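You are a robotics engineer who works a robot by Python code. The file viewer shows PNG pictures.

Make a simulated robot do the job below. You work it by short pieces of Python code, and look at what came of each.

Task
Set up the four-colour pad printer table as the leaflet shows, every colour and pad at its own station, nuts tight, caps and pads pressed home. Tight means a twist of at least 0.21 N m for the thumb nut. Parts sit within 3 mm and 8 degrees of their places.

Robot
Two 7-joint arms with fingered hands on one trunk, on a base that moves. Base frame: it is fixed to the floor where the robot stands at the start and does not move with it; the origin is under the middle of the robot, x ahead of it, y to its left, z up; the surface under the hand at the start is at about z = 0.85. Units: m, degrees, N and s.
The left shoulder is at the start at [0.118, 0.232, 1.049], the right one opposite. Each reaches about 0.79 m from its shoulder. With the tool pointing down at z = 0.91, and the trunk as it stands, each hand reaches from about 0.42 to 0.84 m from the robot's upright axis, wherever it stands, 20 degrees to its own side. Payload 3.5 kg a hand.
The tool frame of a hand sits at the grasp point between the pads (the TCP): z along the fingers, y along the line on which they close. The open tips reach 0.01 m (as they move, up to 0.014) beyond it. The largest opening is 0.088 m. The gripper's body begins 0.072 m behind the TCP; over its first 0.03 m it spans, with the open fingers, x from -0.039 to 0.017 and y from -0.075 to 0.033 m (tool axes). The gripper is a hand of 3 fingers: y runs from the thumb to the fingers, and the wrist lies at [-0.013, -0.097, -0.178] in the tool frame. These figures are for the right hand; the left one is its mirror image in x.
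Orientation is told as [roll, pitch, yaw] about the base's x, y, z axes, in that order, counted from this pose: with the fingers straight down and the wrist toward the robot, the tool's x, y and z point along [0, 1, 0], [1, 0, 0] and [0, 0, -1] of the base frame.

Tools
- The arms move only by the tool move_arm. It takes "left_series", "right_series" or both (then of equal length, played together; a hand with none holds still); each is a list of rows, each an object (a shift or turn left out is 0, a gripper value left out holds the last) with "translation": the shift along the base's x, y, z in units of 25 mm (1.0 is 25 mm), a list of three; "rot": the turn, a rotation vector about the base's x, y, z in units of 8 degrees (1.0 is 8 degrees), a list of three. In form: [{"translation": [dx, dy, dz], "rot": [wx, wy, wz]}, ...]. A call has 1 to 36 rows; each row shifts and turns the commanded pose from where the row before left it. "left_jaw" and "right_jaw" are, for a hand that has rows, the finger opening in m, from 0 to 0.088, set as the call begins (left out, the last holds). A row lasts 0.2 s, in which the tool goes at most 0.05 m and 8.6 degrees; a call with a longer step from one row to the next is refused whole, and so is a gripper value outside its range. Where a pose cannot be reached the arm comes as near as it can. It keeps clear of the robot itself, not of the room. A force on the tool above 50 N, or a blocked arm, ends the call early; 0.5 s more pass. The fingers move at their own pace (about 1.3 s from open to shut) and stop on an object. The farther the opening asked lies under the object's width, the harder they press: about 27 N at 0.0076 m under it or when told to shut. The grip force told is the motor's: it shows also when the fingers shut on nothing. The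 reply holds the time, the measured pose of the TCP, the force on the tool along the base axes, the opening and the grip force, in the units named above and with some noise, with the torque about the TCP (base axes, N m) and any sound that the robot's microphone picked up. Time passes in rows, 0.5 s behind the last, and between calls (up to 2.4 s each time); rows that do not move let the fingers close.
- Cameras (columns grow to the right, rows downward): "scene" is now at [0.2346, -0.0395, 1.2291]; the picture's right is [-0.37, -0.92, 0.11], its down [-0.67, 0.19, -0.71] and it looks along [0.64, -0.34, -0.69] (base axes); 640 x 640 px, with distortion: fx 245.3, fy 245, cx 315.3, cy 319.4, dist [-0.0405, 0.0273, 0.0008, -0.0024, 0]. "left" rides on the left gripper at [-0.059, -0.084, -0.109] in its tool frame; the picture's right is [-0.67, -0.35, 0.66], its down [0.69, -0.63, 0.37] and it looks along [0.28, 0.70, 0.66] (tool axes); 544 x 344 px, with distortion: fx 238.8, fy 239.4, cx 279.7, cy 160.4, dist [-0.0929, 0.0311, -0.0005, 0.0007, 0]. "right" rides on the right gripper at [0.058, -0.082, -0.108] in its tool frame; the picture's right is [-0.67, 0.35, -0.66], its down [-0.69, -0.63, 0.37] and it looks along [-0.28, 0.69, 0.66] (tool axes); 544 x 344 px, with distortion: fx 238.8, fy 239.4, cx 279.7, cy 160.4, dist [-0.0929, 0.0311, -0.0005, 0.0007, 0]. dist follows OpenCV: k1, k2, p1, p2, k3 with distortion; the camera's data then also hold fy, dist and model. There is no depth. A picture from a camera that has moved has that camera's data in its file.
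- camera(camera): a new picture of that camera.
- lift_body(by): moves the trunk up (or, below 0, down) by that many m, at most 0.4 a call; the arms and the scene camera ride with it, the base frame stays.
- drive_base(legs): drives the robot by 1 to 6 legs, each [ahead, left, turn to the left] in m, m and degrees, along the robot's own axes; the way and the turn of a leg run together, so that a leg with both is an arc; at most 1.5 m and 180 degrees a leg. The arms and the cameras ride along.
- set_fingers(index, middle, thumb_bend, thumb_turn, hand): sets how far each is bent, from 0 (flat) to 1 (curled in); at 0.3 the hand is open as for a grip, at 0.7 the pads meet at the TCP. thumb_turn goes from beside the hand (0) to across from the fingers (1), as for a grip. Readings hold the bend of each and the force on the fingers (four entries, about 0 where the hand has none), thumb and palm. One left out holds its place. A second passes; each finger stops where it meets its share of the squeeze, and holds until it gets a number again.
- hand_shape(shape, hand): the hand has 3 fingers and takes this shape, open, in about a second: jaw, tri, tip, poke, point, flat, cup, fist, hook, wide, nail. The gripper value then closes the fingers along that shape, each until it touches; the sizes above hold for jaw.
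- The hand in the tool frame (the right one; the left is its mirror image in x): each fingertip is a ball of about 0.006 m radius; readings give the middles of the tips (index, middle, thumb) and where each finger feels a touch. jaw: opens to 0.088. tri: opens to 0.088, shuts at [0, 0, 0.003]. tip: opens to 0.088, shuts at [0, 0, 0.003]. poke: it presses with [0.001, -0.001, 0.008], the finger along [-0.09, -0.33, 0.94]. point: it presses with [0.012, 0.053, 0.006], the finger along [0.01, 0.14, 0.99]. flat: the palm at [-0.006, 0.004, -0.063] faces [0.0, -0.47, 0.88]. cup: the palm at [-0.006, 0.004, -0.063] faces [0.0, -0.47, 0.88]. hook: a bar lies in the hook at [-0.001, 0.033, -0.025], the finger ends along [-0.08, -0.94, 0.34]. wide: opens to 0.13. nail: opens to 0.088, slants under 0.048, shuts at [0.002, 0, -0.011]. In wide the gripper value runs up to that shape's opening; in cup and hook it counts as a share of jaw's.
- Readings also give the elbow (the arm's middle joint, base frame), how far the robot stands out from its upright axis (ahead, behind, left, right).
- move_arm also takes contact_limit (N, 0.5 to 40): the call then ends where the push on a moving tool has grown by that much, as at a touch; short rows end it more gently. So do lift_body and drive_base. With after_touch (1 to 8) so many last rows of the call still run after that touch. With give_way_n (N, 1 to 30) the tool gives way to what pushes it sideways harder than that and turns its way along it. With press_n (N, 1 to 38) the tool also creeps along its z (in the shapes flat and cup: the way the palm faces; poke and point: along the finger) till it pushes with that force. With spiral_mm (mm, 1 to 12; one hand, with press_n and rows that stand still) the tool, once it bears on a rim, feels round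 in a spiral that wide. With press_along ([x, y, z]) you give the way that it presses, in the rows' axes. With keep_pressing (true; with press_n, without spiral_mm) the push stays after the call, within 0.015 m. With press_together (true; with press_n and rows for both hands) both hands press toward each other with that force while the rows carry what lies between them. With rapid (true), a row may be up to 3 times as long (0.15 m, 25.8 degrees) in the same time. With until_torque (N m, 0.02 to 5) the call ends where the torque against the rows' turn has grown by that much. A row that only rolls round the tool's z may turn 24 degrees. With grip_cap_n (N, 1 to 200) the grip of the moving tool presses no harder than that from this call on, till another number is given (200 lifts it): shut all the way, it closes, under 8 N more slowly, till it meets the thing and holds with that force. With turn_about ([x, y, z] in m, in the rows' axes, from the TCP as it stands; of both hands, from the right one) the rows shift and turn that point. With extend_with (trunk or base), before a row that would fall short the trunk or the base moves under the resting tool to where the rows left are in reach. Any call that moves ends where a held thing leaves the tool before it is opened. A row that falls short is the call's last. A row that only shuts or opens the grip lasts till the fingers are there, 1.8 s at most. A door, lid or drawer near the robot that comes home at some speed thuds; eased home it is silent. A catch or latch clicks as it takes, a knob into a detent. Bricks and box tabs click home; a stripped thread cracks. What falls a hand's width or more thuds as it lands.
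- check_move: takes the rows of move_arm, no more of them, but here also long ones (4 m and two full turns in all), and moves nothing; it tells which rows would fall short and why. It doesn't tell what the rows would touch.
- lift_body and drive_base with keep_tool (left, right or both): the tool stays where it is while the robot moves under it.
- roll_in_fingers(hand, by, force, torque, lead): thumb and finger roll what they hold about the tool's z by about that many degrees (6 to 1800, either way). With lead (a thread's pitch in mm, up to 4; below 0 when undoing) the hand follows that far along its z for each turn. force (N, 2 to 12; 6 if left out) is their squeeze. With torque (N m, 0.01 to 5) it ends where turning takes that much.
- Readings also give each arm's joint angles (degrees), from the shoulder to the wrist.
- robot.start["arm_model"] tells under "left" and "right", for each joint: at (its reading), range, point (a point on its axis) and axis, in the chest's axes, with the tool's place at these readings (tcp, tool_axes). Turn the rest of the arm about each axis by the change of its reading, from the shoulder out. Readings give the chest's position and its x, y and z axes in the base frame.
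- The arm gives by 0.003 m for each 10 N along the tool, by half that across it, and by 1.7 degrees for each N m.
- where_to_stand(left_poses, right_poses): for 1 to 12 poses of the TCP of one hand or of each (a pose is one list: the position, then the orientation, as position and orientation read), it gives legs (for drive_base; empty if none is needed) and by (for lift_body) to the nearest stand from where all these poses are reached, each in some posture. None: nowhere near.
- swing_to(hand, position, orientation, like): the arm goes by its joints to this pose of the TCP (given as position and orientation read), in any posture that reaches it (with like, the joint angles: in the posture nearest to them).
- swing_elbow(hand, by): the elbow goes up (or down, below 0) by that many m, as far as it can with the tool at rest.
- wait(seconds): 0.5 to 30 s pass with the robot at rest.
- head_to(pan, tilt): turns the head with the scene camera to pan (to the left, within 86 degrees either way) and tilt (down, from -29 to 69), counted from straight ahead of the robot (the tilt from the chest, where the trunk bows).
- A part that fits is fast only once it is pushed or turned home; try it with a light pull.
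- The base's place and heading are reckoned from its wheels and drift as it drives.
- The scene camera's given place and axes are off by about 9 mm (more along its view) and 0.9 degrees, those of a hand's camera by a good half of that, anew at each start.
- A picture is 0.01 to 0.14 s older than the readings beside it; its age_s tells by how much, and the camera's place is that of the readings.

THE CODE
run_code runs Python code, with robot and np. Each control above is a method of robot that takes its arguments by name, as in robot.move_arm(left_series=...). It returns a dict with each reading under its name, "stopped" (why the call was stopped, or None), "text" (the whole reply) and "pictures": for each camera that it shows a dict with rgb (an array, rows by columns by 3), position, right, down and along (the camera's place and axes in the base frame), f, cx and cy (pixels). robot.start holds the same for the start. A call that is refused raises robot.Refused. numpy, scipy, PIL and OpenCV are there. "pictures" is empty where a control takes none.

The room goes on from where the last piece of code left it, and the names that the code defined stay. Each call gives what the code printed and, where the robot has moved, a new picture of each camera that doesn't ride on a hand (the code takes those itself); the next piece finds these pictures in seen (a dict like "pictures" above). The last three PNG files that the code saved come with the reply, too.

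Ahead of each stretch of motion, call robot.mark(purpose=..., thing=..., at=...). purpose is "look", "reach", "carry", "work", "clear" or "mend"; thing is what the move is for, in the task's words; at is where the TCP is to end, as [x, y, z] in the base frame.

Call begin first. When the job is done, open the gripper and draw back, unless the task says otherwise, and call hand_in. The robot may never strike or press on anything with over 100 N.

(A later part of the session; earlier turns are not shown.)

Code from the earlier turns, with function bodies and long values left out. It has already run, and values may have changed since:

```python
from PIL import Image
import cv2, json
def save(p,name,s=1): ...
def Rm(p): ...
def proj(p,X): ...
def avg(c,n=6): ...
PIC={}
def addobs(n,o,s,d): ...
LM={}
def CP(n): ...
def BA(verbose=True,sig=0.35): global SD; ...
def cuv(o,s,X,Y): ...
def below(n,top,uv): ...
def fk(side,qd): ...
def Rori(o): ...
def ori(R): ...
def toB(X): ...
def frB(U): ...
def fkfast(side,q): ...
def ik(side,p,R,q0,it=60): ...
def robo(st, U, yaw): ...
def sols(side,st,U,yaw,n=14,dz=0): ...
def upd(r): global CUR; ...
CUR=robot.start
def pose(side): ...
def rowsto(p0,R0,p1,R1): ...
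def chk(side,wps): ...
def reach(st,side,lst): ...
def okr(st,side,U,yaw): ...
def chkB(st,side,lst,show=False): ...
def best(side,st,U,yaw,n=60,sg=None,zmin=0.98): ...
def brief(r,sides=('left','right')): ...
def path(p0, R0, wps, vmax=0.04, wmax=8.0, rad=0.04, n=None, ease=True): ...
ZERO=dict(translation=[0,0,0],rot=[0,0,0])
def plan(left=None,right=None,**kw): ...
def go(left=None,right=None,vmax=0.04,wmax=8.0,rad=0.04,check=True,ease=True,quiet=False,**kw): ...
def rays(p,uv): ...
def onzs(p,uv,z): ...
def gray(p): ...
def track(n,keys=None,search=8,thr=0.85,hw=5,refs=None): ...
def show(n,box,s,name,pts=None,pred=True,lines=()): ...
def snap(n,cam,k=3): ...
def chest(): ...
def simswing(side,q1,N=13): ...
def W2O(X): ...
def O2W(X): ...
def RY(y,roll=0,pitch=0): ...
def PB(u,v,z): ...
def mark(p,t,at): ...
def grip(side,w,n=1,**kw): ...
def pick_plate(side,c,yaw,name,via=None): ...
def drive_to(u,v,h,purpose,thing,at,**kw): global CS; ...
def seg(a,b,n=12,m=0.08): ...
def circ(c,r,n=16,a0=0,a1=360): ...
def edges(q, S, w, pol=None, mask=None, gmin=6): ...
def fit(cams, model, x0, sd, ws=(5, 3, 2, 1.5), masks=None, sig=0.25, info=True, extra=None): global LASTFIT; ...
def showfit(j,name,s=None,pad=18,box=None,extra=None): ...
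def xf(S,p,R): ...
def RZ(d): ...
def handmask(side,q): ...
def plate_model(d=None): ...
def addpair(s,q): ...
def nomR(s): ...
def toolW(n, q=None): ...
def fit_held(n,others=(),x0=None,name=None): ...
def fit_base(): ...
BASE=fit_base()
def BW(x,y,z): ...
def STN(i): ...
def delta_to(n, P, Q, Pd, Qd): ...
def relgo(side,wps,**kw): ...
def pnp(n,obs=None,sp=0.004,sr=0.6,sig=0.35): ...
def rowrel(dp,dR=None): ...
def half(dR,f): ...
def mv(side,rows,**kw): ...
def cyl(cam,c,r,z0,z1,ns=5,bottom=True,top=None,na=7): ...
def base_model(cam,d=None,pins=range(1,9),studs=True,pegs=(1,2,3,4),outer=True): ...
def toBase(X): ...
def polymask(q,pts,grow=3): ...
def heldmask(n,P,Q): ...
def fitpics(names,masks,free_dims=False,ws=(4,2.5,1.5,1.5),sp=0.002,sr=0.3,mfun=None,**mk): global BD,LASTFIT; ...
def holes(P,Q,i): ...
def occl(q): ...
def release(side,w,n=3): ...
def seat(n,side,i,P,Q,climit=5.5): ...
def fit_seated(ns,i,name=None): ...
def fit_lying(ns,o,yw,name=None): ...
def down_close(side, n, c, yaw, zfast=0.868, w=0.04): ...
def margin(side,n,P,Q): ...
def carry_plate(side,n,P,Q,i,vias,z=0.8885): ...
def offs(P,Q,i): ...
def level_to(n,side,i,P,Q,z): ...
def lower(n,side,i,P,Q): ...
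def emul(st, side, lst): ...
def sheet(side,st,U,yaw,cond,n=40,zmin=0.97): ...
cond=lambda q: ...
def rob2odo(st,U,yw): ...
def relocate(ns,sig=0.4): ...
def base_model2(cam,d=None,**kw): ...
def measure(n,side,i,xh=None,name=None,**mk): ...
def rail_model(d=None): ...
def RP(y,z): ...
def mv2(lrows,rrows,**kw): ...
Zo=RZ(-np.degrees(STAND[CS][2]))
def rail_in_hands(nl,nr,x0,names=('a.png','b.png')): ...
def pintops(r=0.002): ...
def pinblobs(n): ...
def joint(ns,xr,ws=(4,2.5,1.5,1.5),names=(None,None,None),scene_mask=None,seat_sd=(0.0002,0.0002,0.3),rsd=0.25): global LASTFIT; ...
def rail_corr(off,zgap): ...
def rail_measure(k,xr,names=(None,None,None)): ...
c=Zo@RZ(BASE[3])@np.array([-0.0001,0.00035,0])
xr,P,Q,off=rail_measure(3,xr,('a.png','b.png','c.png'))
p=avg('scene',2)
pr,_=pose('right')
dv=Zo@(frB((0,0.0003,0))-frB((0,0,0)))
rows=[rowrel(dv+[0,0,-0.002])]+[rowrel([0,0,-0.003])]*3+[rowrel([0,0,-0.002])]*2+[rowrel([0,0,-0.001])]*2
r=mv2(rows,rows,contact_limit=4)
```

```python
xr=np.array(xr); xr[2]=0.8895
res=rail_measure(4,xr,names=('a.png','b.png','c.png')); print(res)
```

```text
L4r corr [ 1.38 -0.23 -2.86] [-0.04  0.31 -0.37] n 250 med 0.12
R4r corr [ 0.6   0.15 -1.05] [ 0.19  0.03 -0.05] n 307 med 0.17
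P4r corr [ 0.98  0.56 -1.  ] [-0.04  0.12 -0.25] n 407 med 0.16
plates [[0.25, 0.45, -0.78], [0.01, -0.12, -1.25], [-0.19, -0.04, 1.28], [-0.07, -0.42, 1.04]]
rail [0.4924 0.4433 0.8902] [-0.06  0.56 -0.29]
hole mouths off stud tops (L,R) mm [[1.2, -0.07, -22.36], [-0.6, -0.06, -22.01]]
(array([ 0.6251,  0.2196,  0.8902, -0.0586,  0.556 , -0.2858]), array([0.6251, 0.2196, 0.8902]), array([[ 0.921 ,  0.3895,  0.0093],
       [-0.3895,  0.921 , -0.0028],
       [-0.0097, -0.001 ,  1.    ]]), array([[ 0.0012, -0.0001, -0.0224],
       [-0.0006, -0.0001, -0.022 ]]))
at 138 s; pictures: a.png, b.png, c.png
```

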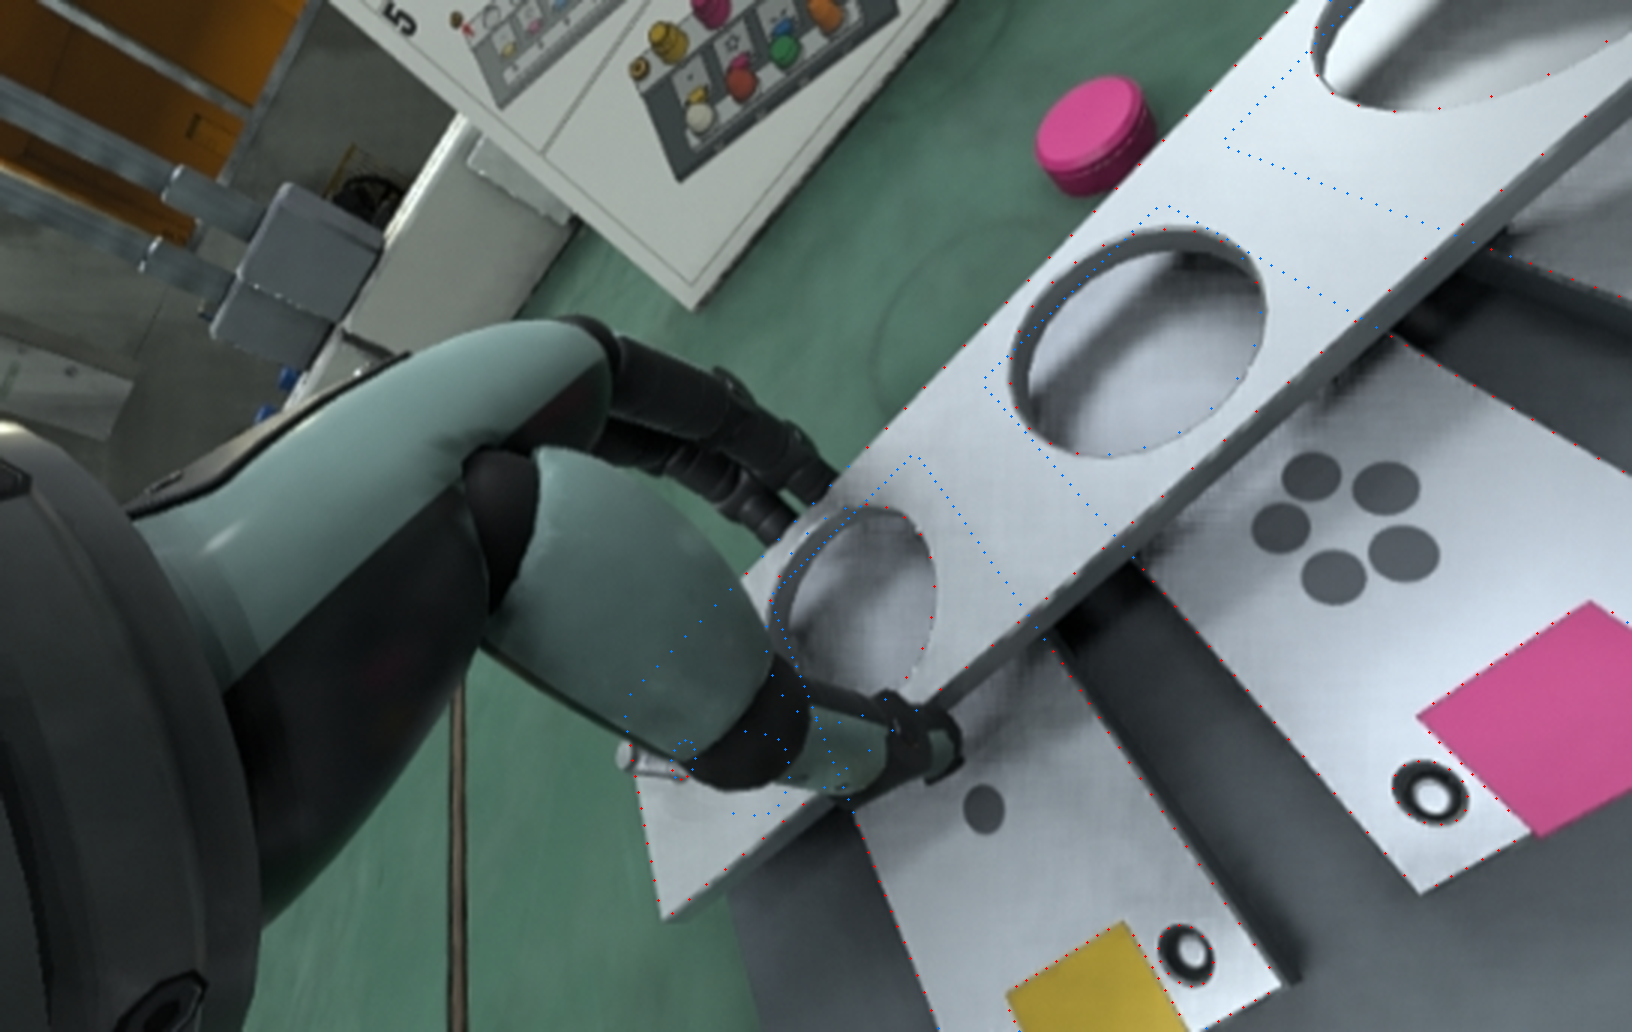

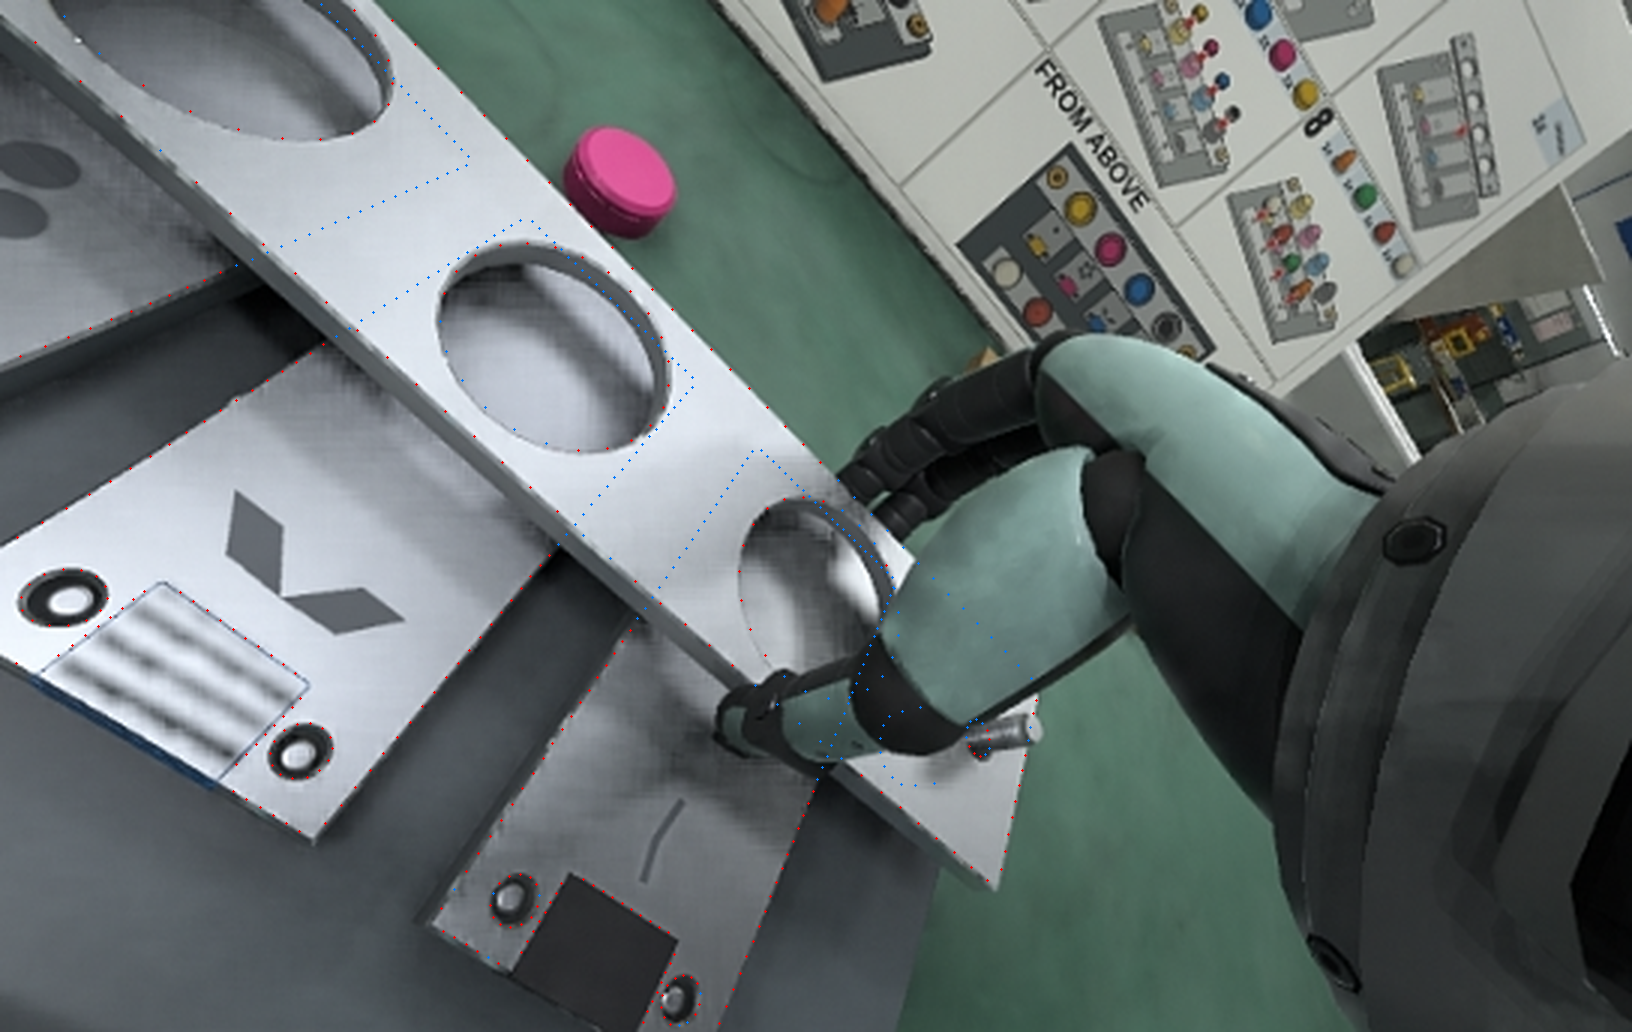

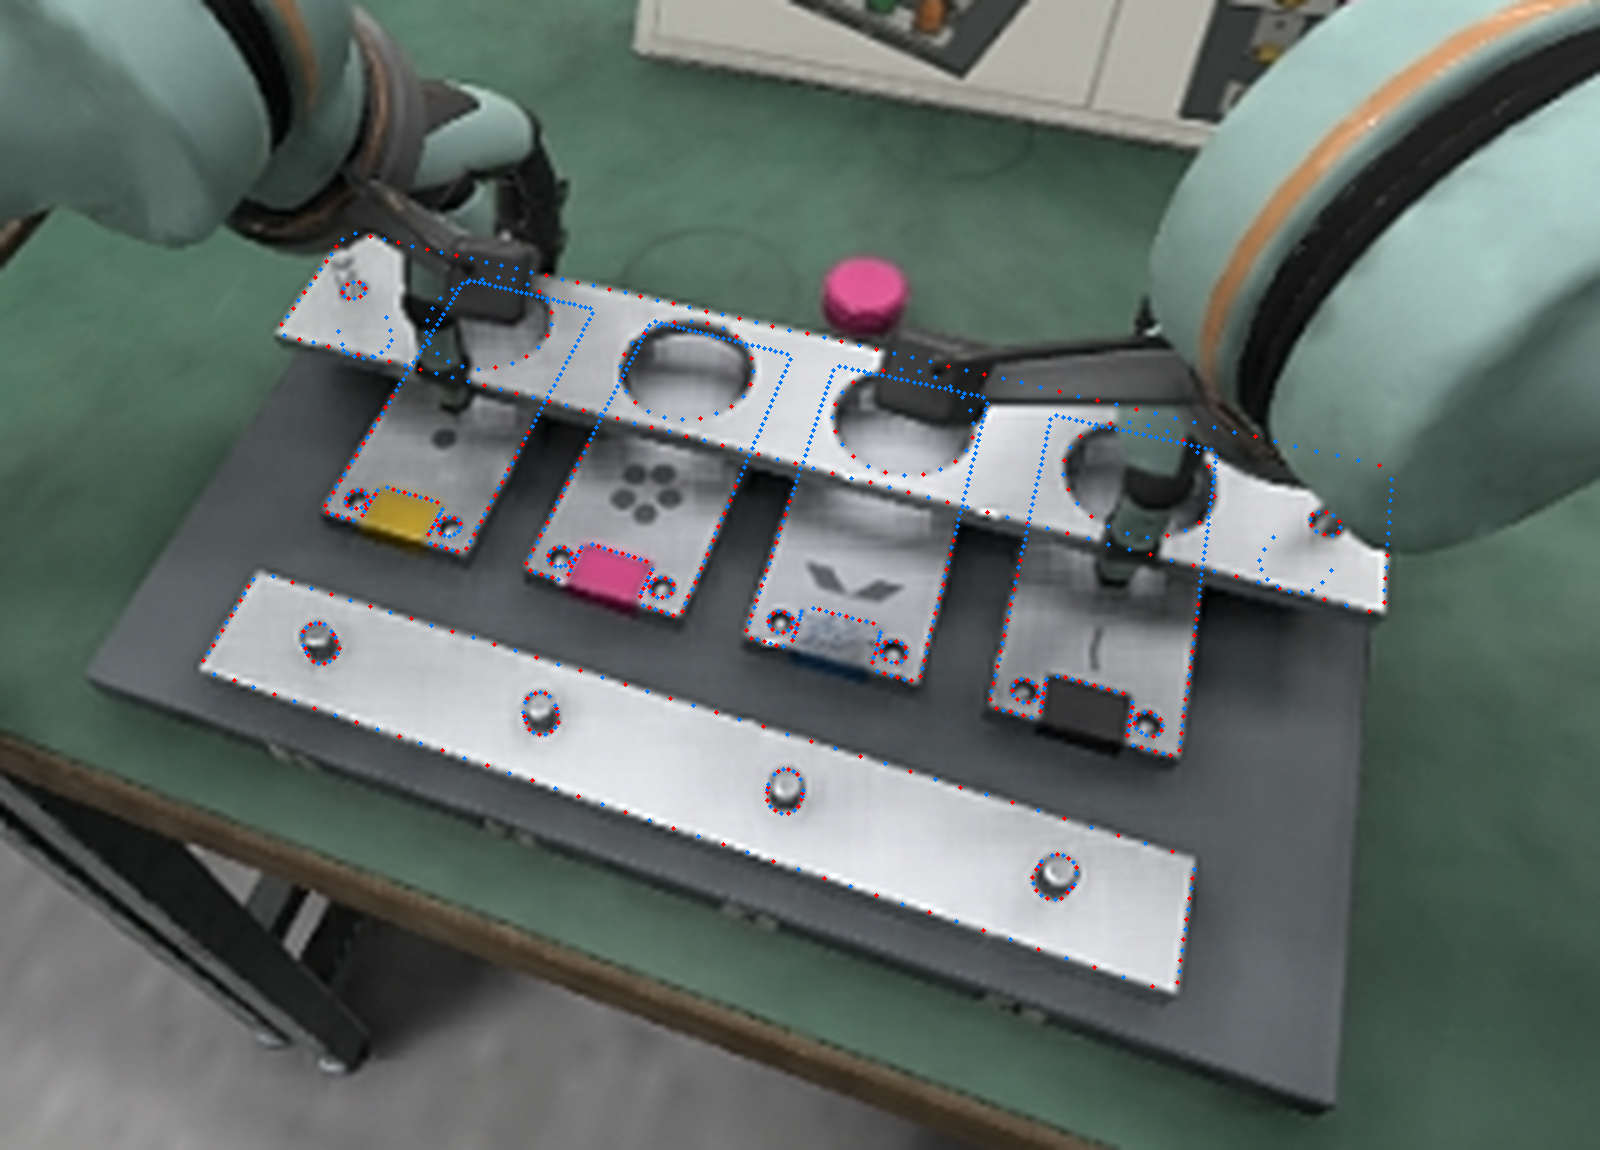

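```python
print(list(PIC.keys()))
best_={}
for k in ['nut1','nut2','cupK','cupM','capM']:
    L=[]
    for n in PIC:
        c=CP(n); uv=proj(c,np.array([LM[k]]))[0]; h,w=PIC[n]['p']['rgb'].shape[:2]
        if 15<uv[0]<w-15 and 15<uv[1]<h-15: L.append((round(float(np.dot(LM[k]-np.array(c['position']),c['along'])),3),n,uv.round(0).tolist()))
    L=[l for l in L if l[0]>0]; L.sort(); print(k,toB(LM[k]).round(4),L[:8]); best_[k]=L
```

```text
['P0', 'P1', 'L0', 'R0', 'P2', 'L1', 'R1', 'L2', 'P3', 'L3', 'L4', 'L5', 'L6', 'R2', 'R3', 'R4', 'R5', 'P4', 'L7', 'R6', 'L8', 'R7', 'P5', 'L9', 'P6', 'L10', 'L11', 'R8', 'R9', 'R10', 'R11', 'P7', 'L12', 'R12', 'R13', 'R14', 'R15', 'R16', 'R17', 'R18', 'P8', 'L13', 'L14', 'P9', 'L15', 'L16', 'L17', 'L18', 'P10', 'R19', 'L19', 'P11', 'L20', 'L21', 'L22', 'R20', 'P12', 'L23', 'R21', 'L24', 'R22', 'L25', 'R23', 'L26', 'R24', 'P13', 'L1r', 'R1r', 'P1r', 'L2r', 'R2r', 'P2r', 'L3r', 'R3r', 'P3r', 'L4r', 'R4r', 'P4r']
nut1 [ 0.38   -0.1491  0.8649] [(0.269, 'R1', [58.0, 324.0]), (0.272, 'P1', [619.0, 506.0]), (0.322, 'R2', [206.0, 15.0]), (0.364, 'P3', [351.0, 392.0]), (0.365, 'P2', [351.0, 392.0]), (0.376, 'P0', [423.0, 433.0]), (0.466, 'P9', [239.0, 302.0]), (0.507, 'L6', [269.0, 25.0])]
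nut2 [ 0.738  -0.0887  0.8648] [(0.257, 'R21', [372.0, 201.0]), (0.257, 'R22', [373.0, 201.0]), (0.267, 'R23', [360.0, 203.0]), (0.278, 'R20', [348.0, 206.0]), (0.369, 'R19', [290.0, 189.0]), (0.406, 'R3', [406.0, 141.0]), (0.406, 'R4', [407.0, 141.0]), (0.465, 'R4r', [450.0, 242.0])]
cupK [0.4142 0.0719 0.9009] [(0.238, 'R5', [208.0, 123.0]), (0.265, 'P4', [555.0, 439.0]), (0.265, 'P5', [555.0, 439.0]), (0.266, 'P6', [555.0, 439.0]), (0.271, 'P7', [552.0, 437.0]), (0.275, 'P8', [546.0, 436.0]), (0.293, 'L21', [225.0, 16.0]), (0.298, 'L20', [231.0, 20.0])]
cupM [ 0.3872 -0.0159  0.9009] [(0.169, 'R5', [116.0, 159.0]), (0.282, 'R0', [95.0, 274.0]), (0.296, 'P1', [492.0, 420.0]), (0.323, 'P3', [258.0, 378.0]), (0.324, 'P2', [259.0, 378.0]), (0.347, 'P0', [343.0, 415.0]), (0.394, 'L6', [274.0, 32.0]), (0.397, 'L18', [264.0, 29.0])]
capM [0.5806 0.4368 0.8627] [(0.195, 'L4r', [360.0, 39.0]), (0.204, 'L3r', [366.0, 49.0]), (0.21, 'L1r', [370.0, 58.0]), (0.21, 'L2r', [370.0, 57.0]), (0.21, 'R4r', [211.0, 55.0]), (0.212, 'L26', [375.0, 57.0]), (0.218, 'R3r', [204.0, 65.0]), (0.225, 'R1r', [198.0, 70.0])]
at 138 s; pictures: none, as the robot has not moved
```

```python
def tile(items,name,half=28,s=7,cols=4):
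    ims=[]
    for k,n in items:
        uv=proj(CP(n),np.array([LM[k] if isinstance(k,str) else k]))[0]; x,y=int(uv[0]),int(uv[1])
        im=Image.fromarray(PIC[n]['p']['rgb']).crop((x-half,y-half,x+half,y+half)).resize((2*half*s,2*half*s),Image.LANCZOS)
        a=np.array(im); cv2.putText(a,(k if isinstance(k,str) else '')+' '+n,(5,18),0,0.6,(255,255,0),1); ims.append(a)
    while len(ims)%cols: ims.append(np.zeros_like(ims[0]))
    Image.fromarray(np.vstack([np.hstack(ims[i:i+cols]) for i in range(0,len(ims),cols)])).save(name)
tile([('nut1','R1'),('nut1','P1'),('nut1','P3'),('nut1','P0'),('nut2','R21'),('nut2','R23'),('nut2','R20'),('nut2','R19')],'a.png')
tile([('cupK','R5'),('cupK','P4'),('cupM','R5'),('cupM','R0'),('cupM','P1'),('cupM','P3'),('cupY','P3'),('cupB','P3')],'b.png',half=50,s=4)
save(PIC['P3']['p'],'c.png',2)
```

```text
at 138 s; pictures: a.png, b.png, c.png
```

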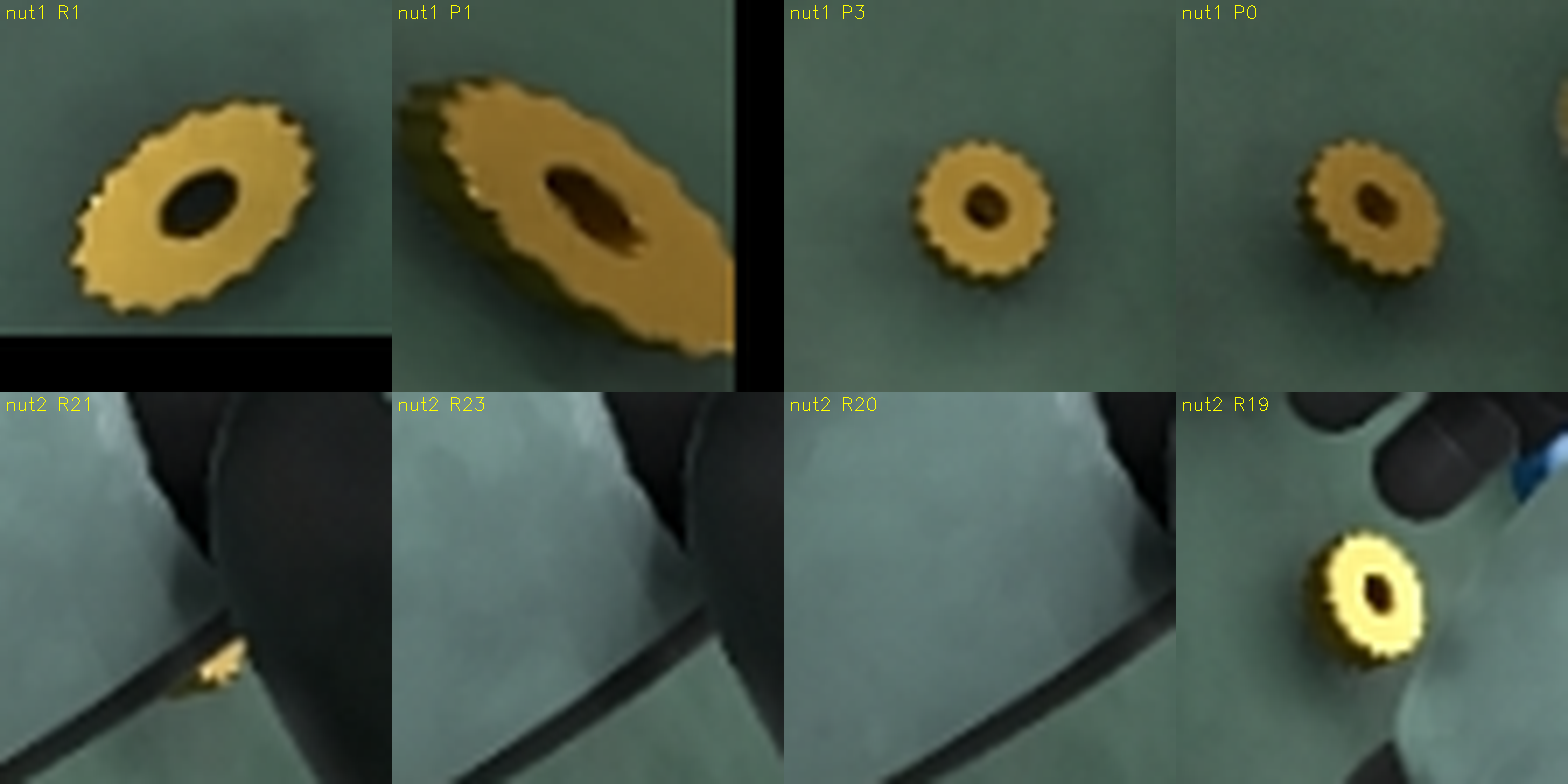

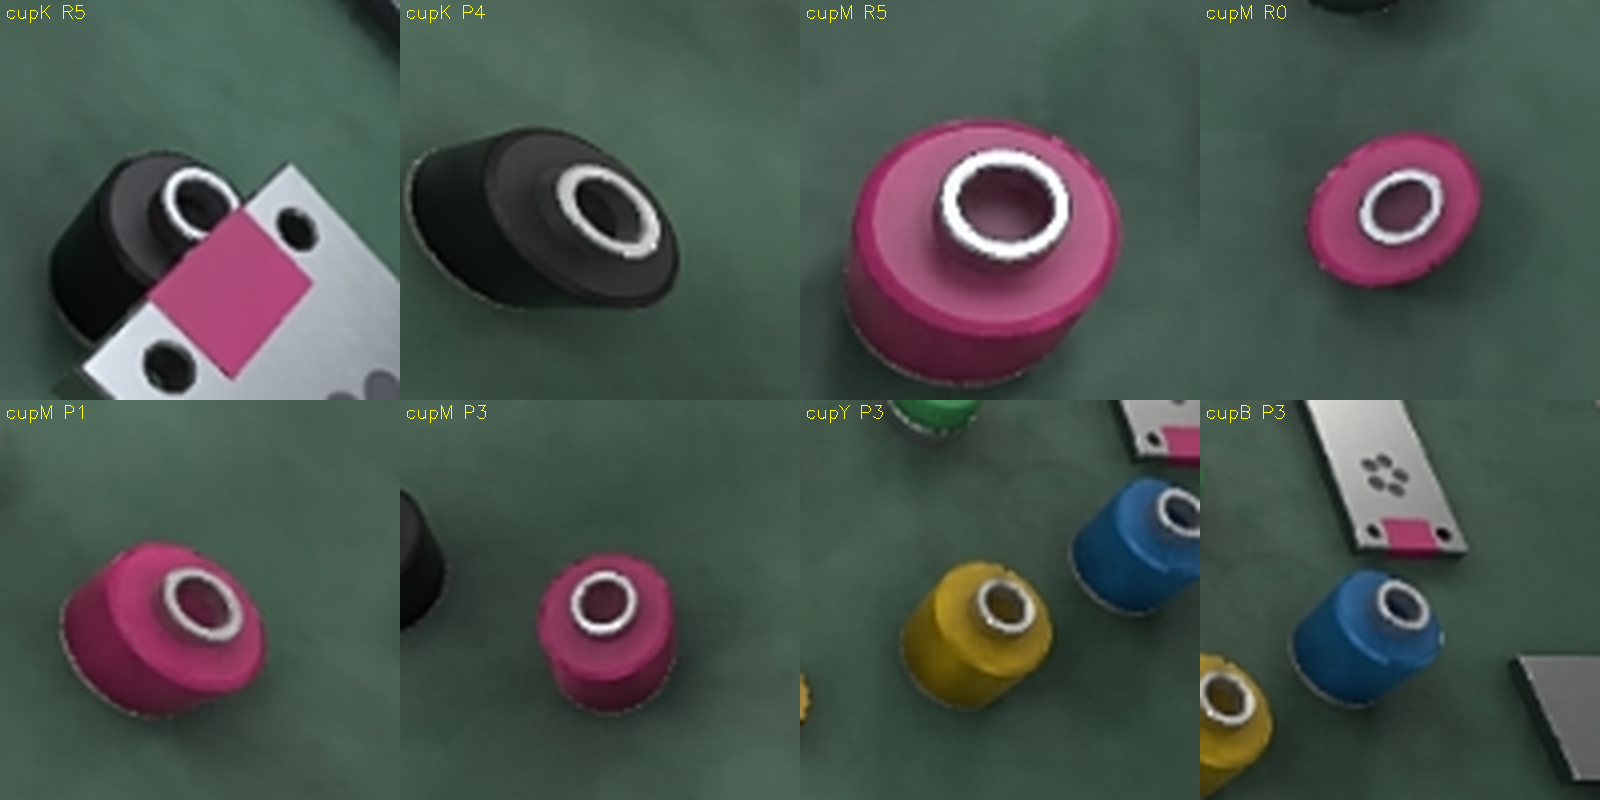

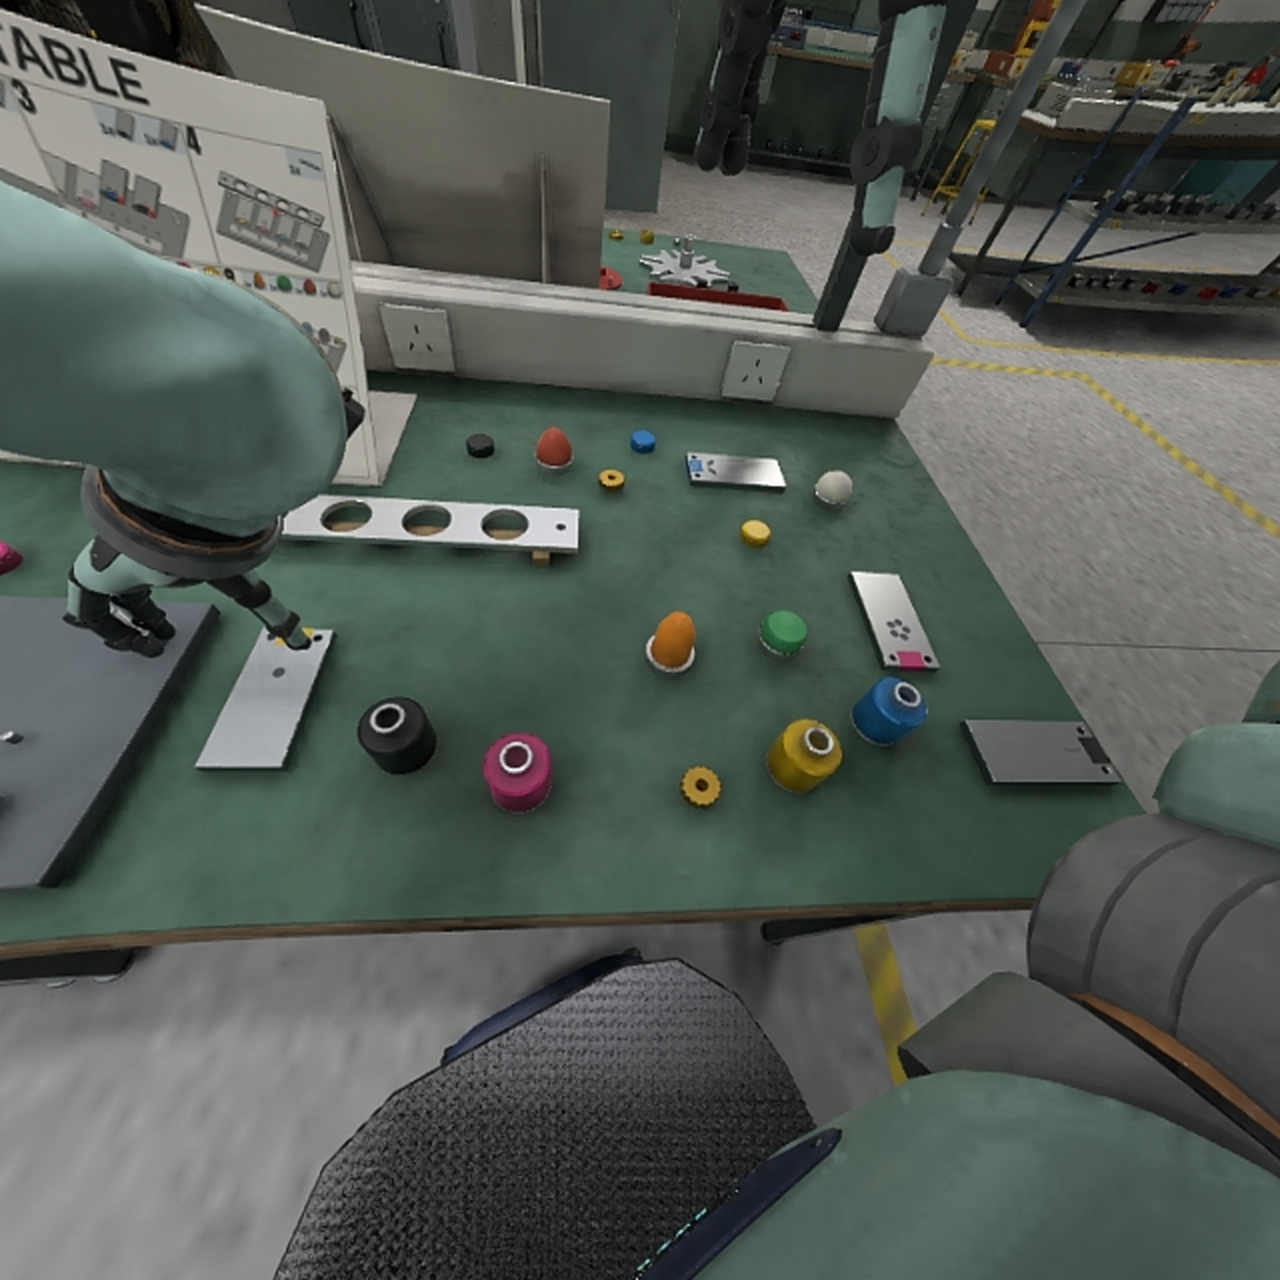

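```python
def mosaic(name,js=None,size=400,pad=10,cols=4,extra=None):
    ims=[]
    for j in (js if js is not None else range(len(LASTFIT['cams']))):
        q=LASTFIT['cams'][j]; uv=proj(q,LASTFIT['S'][j][:,:3]); uv=uv[np.abs(uv[:,0])<3000]
        c=(uv.min(0)+uv.max(0))/2; hf=int((uv.max(0)-uv.min(0)).max()/2+pad); box=(int(c[0])-hf,int(c[1])-hf,int(c[0])+hf,int(c[1])+hf)
        s=max(2,int(np.ceil(size/(2*hf)))); im=showfit(j,None,s=s,box=box,extra=extra); ims.append(cv2.resize(im,(size,size),interpolation=cv2.INTER_AREA))
    cols=min(cols,len(ims))
    while len(ims)%cols: ims.append(np.zeros_like(ims[0]))
    Image.fromarray(np.vstack([np.hstack(ims[i:i+cols]) for i in range(0,len(ims),cols)])).save(name)
def loc(cam,P,Q): return (np.array(cam)-P)@Q
I3=np.eye(3)
def cupm(cam,d):
    # origin: neck top centre. d: R, shoulder depth, chamfer, neck ro, neck ri, height
    R,hs,ch,ro,ri,hh=d; O=np.zeros(2)
    a=np.degrees(np.arctan2(cam[1],cam[0]))
    o=[circ((0,0,0),ri,20),circ((0,0,0),ro,20)]
    if np.hypot(cam[0],cam[1])>R*1.5: o.append(cyl(cam,O,R,-hh+0.001,-hs-ch,6,True,None,14))
    o.append(circ((0,0,-hs-ch*0.5),R-ch*0.5,12,a+110,a+250))
    return np.vstack(o)
CUPD=np.array([0.022,0.009,0.002,0.010,0.007,0.050])
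ns=['R5','R0','P1','P3','P0']; cams=[CP(n) for n in ns]
x=fit(cams,lambda x:[xf(cupm(loc(c['position'],x[:3],I3),x[3:]),x[:3],I3) for c in cams],np.r_[LM['cupM'],CUPD],[.002]*3+[.002,.003,.0005,.002,.002,.003],ws=(3,2,1.5,1.5))
print(toB(x[:3]),x[3:].round(4)); mosaic('a.png',size=500,cols=3); CUPD=x[3:]
def nutm(cam,d):
    R,rh,hh=d; O=np.zeros(2); a=np.degrees(np.arctan2(cam[1],cam[0]))
    return np.vstack([circ((0,0,0),rh,12),circ((0,0,0),R,36),circ((0,0,-hh),R,12,a-55,a+55)])
NUTD=np.array([0.015,0.0047,0.011])
ns=['R1','P1','P3','P0']; cams=[CP(n) for n in ns]
x=fit(cams,lambda x:[xf(nutm(loc(c['position'],x[:3],I3),x[3:]),x[:3],I3) for c in cams],np.r_[LM['nut1'],NUTD],[.002]*3+[.002,.001,.003],ws=(2,1.5,1.5))
print(toB(x[:3]),x[3:].round(4)); mosaic('b.png',size=400)
def capm(cam,d):
    R,ch,hh=d; a=np.degrees(np.arctan2(cam[1],cam[0]))
    return np.vstack([cyl(cam,np.zeros(2),R,-hh,-ch,3,True,None,14),circ((0,0,-ch/2),R-ch/2,14,a+105,a+255)])
CAPD=np.array([0.015,0.0015,0.013])
ns=['L4r','R4r','P4r','L26']; cams=[CP(n) for n in ns]
x=fit(cams,lambda x:[xf(capm(loc(c['position'],x[:3],I3),x[3:]),x[:3],I3) for c in cams],np.r_[LM['capM'],CAPD],[.002]*3+[.002,.0003,.003],ws=(3,2,1.5,1.5))
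print(toB(x[:3]),x[3:].round(4)); mosaic('c.png',size=400)
```

```text
fit n=357/364 med 0.17 px, inl 0.86 sd [0.     0.     0.0001 0.0001 0.0007 0.0004 0.     0.     0.0003]
[ 0.3873 -0.0157  0.9013] [0.0223 0.0074 0.0041 0.0105 0.0078 0.0484]
  fit n=217/240 med 0.20 px, inl 0.88 sd [0.     0.0001 0.0002 0.     0.0001 0.0002]
[ 0.3793 -0.1487  0.865 ] [0.0139 0.0047 0.0096]
  fit n=115/136 med 0.15 px, inl 0.90 sd [0.0001 0.0001 0.0003 0.0001 0.0003 0.0003]
[0.5797 0.4367 0.8643] [0.0157 0.0031 0.0153]
at 138 s; pictures: a.png, b.png, c.png
```

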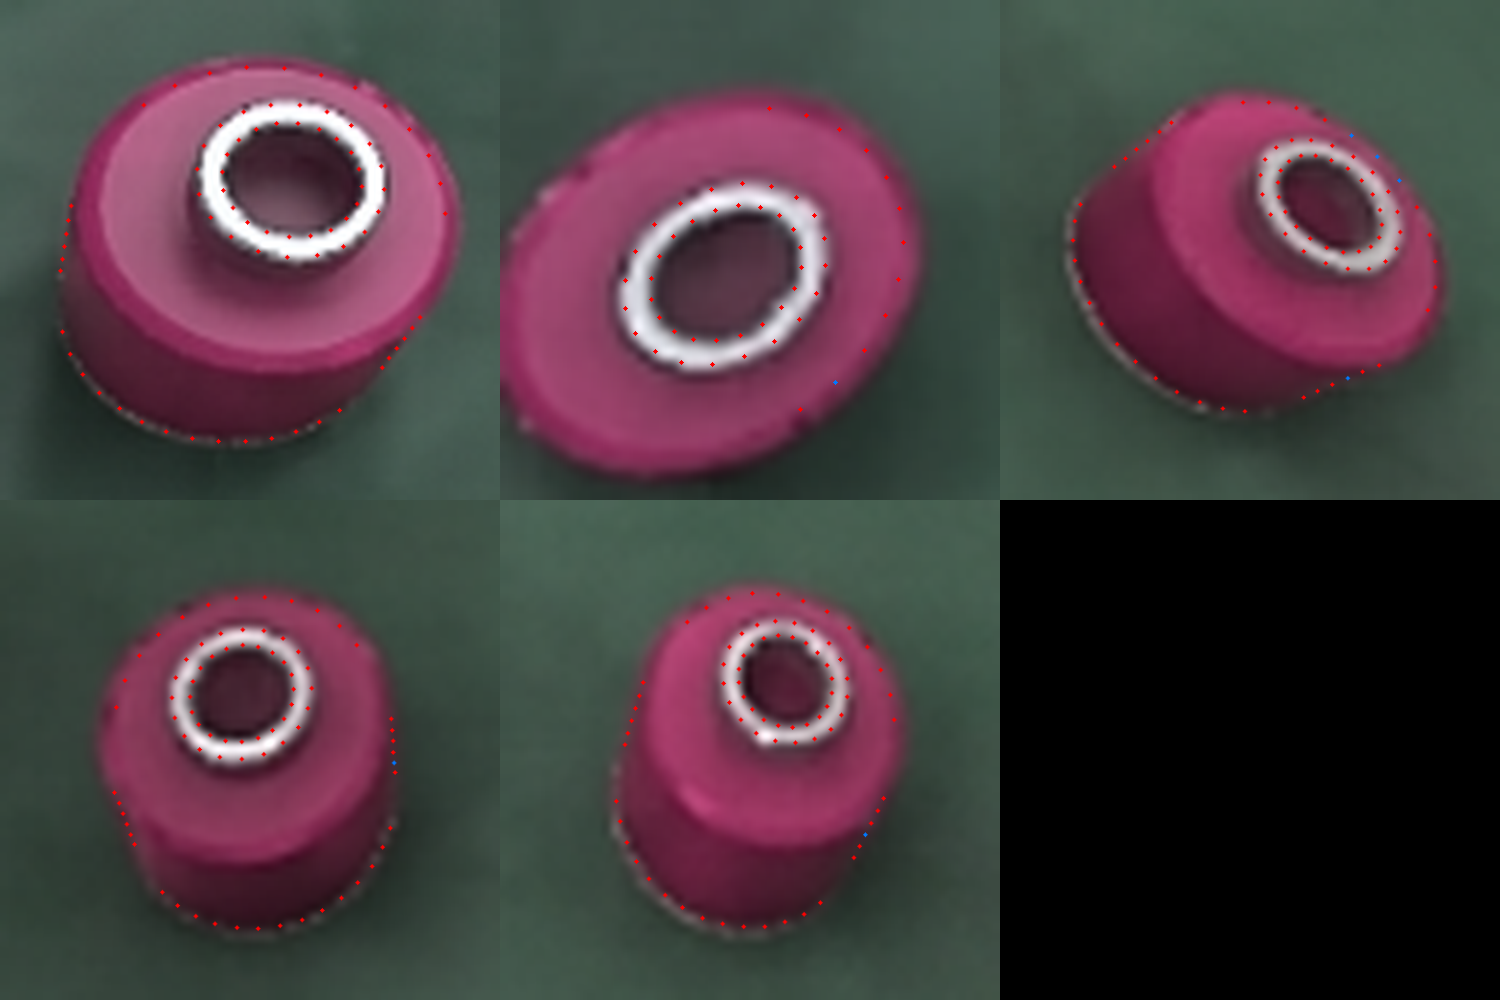

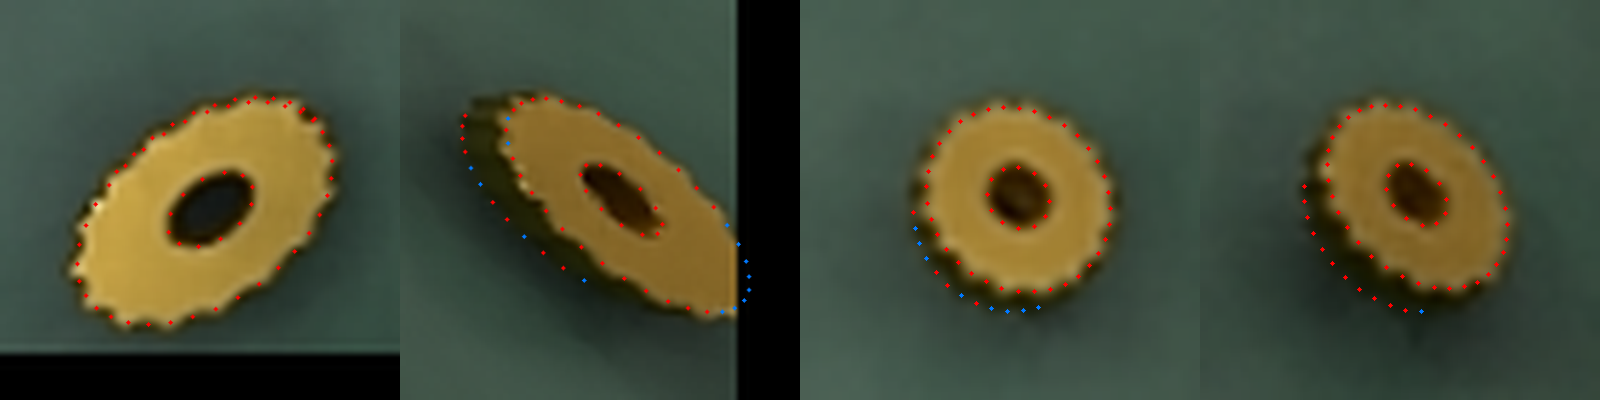

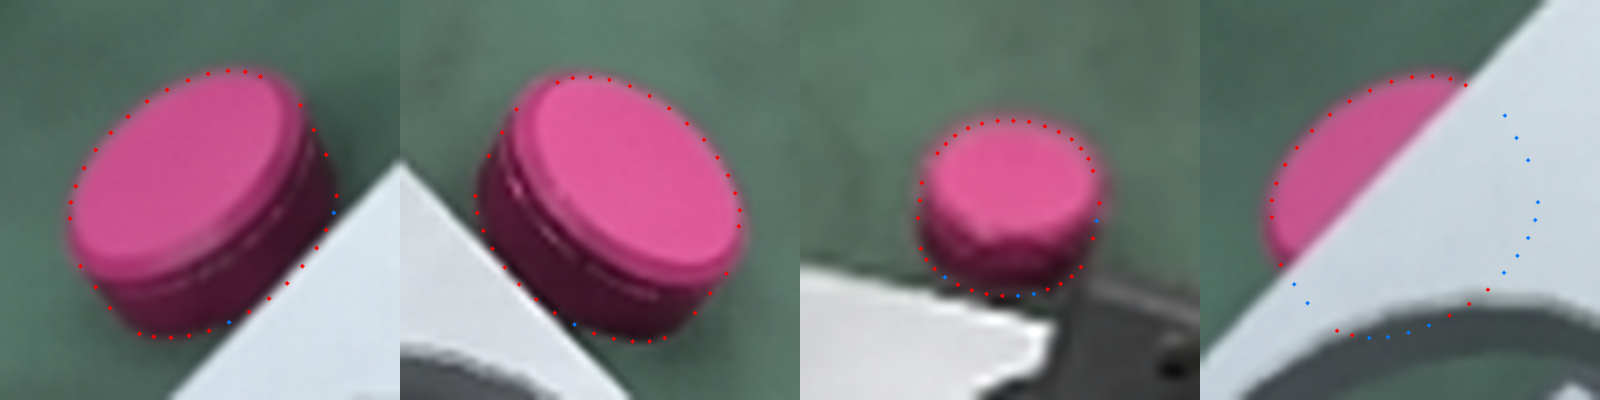

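```python
pl,Rl=pose('left'); pr,Rr=pose('right')
n1=PB(0.3793,-0.1487,0.937)
Lw=[(pl+[0,0,0.05],None),(PB(0.47,0.74,0.955),RY(0))]
Rw=[(pr+[0,0,0.06],None),(PB(0.42,0.05,0.975),RY(0)),(n1,RY(0))]
lrows=path(pl,Rl,Lw,vmax=0.03,rad=0.03); rrows=path(pr,Rr,Rw,vmax=0.04,rad=0.035)
lrows=[ZERO]*2+lrows; rrows=[ZERO]*2+rrows+[ZERO]*2; lrows+= [ZERO]*(len(rrows)-len(lrows))
print(len(rrows),[np.round(r['translation'],2).tolist() for r in rrows[:6]],[np.round(r['translation'],2).tolist() for r in lrows[:6]])
print(robot.check_move(left_series=lrows,right_series=rrows)['text'])
print(chk('right',[(n1,ori(RY(0))),(PB(0.3793,-0.1487,0.865),ori(RY(0))),(n1+[0,0,0.03],ori(RY(0))),(PB(0.44,0.25,0.97),ori(RY(25))),(PB(0.492,0.613,0.95),ori(RY(50))),(PB(0.492,0.613,0.90),ori(RY(50))),(PB(0.492,0.613,0.90),ori(RY(10)))]))
```

```text
20 [[0, 0, 0], [0, 0, 0], [0.0, 0.0, 0.61], [-0.05, -0.06, 1.21], [-0.75, -0.98, 0.69], [-0.93, -1.2, 0.12]] [[0, 0, 0], [0, 0, 0], [0.0, 0.0, 0.43], [0.0, 0.01, 0.87], [0.2, 0.66, 0.73], [0.32, 1.03, 0.09]]
right hand would fall short: row 10 (row 10: joint 4, 6 at its end (1 is at the shoulder); short by 0.029 m and 0.0 degrees; another posture of the arm reaches the last pose; with extend_with the robot looks for a place from which the rows are in reach)
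left fingertips at the last pose, as now bent (base frame): [[0.756, 0.474, 0.952], [0.762, 0.488, 0.953], [0.698, 0.505, 0.953]]
right fingertips at the last pose, as now bent (base frame): [[0.322, -0.295, 0.935], [0.316, -0.308, 0.935], [0.26, -0.274, 0.935]]
right hand would fall short: row 1, 2, 3, 4, 5, 6, 7 (row 1: joint 3, 4 at its end (1 is at the shoulder); short by 0.354 m and 0.0 degrees; no clear posture reaches the last pose from here; it does with the base -0.071 m ahead and 0.071 to the left; it does with the tool turned by [26.0, 16.0, 0.0] degrees about the base axes; with extend_with the robot looks for a place from which the rows are in reach)
right fingertips at the last pose, as now bent (base frame): [[0.73, 0.364, 0.898], [0.727, 0.35, 0.898], [0.666, 0.374, 0.897]]
at 138 s; pictures: scene
```

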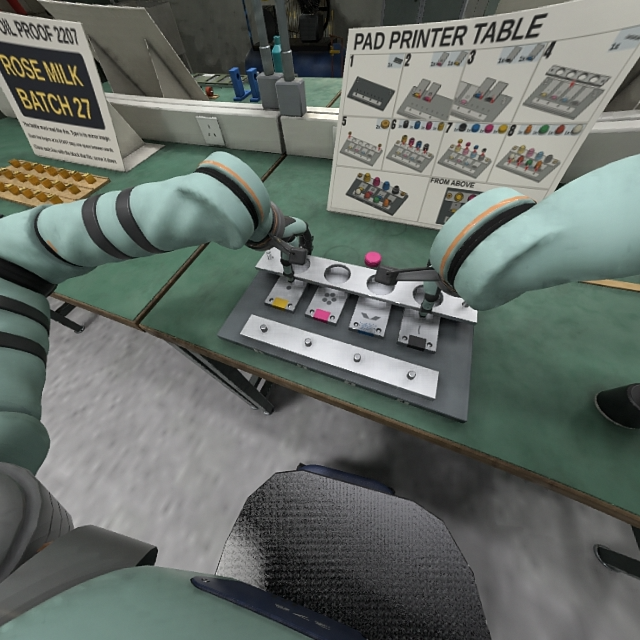

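```python
def shoulder(side):
    x,y,hd=CUR['robot x, y, heading']; return np.array([x,y,0])+RZ(hd)@np.array([0.118,0.232 if side=='left' else -0.232,1.049])
def wrist(side,p,R): return p+R@np.array([-0.013 if side=='right' else 0.013,-0.097,-0.178])
def winfo(side,p,R):
    d=wrist(side,p,R)-shoulder(side); a=np.degrees(np.arctan2(d[1],d[0])); y=np.degrees(np.arctan2(R[1,1],R[0,1]))
    return round(float(np.linalg.norm(d)),3),round(float((y-a+180)%360-180),1)
print(toB(shoulder('right')),toB(shoulder('left')))
for U,y in [((0.3793,-0.1487,0.865),0),((0.3793,-0.1487,0.937),0),((0.3793,-0.1487,0.937),30),((0.42,0.05,0.975),0),((0.492,0.613,0.9),50),((0.492,0.613,0.9),10),((0.492,0.613,0.95),50),((0.492,0.273,0.9),10),((0.738,-0.0887,0.865),-15),((0.414,0.072,0.88),90),((0.387,-0.015,0.88),70)]:
    print(U,y,winfo('right',PB(*U),RY(y)))
print(winfo('right',*pose('right')))
def chkw(side,wps,vmax=0.12,wmax=20,rad=0.04,p0=None):
    p,R=pose(side); rows=path(p,R,wps,vmax=vmax,wmax=wmax,rad=rad,ease=False)
    if len(rows)>36: rows=path(p,R,wps,vmax=vmax,wmax=wmax,rad=rad,ease=False,n=36)
    return len(rows),robot.check_move(**{side+'_series':rows})['text'].split('\n')[0]
A=[(pr+[0,0,0.06],None),(PB(0.49,0.12,0.975),RY(5)),(PB(0.44,-0.08,0.97),RY(10)),(n1,RY(10))]
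print(chkw('right',A))
B_=A+[(PB(0.3793,-0.1487,0.865),RY(10)),(n1+[0,0,0.02],RY(10)),(PB(0.49,0.06,0.975),RY(20)),(PB(0.50,0.35,0.975),RY(35)),(PB(0.492,0.613,0.95),RY(50)),(PB(0.492,0.613,0.90),RY(50))]
print(chkw('right',B_)); print(chkw('right',B_+[(PB(0.492,0.613,0.90),RY(10))]))
```

```text
[0.1474 0.1125 1.049 ] [0.0866 0.5725 1.049 ]
(0.3793, -0.1487, 0.865) 0 (0.308, 63.4)
(0.3793, -0.1487, 0.937) 0 (0.315, 63.4)
(0.3793, -0.1487, 0.937) 30 (0.364, 94.0)
(0.42, 0.05, 0.975) 0 (0.22, 23.2)
(0.492, 0.613, 0.9) 50 (0.511, -4.7)
(0.492, 0.613, 0.9) 10 (0.535, -51.6)
(0.492, 0.613, 0.95) 50 (0.517, -4.7)
(0.492, 0.273, 0.9) 10 (0.287, -17.1)
(0.738, -0.0887, 0.865) -15 (0.531, 5.9)
(0.414, 0.072, 0.88) 90 (0.315, 116.1)
(0.387, -0.015, 0.88) 70 (0.315, 115.4)
(0.323, -39.6)
(5, 'every row is in reach')
(13, 'right hand would fall short: row 13 (row 13: the arm would meet the other arm; short by 0.09 m and 4.0 degrees; the last pose is in reach with the trunk moved by 0.15 m; with extend_with the robot looks for a place from which the rows are in reach)')
(15, 'right hand would fall short: row 12, 13, 14, 15 (row 12: the arm would meet the other arm; short by 0.004 m and 0.0 degrees; no clear posture reaches the last pose from here; it does with the base -0.071 m ahead and 0.071 to the left; it does with the tool turned by [26.0, 16.0, 0.0] degrees about the base axes; with extend_with the robot looks for a place from which the rows are in reach)')
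at 138 s; pictures: scene
```

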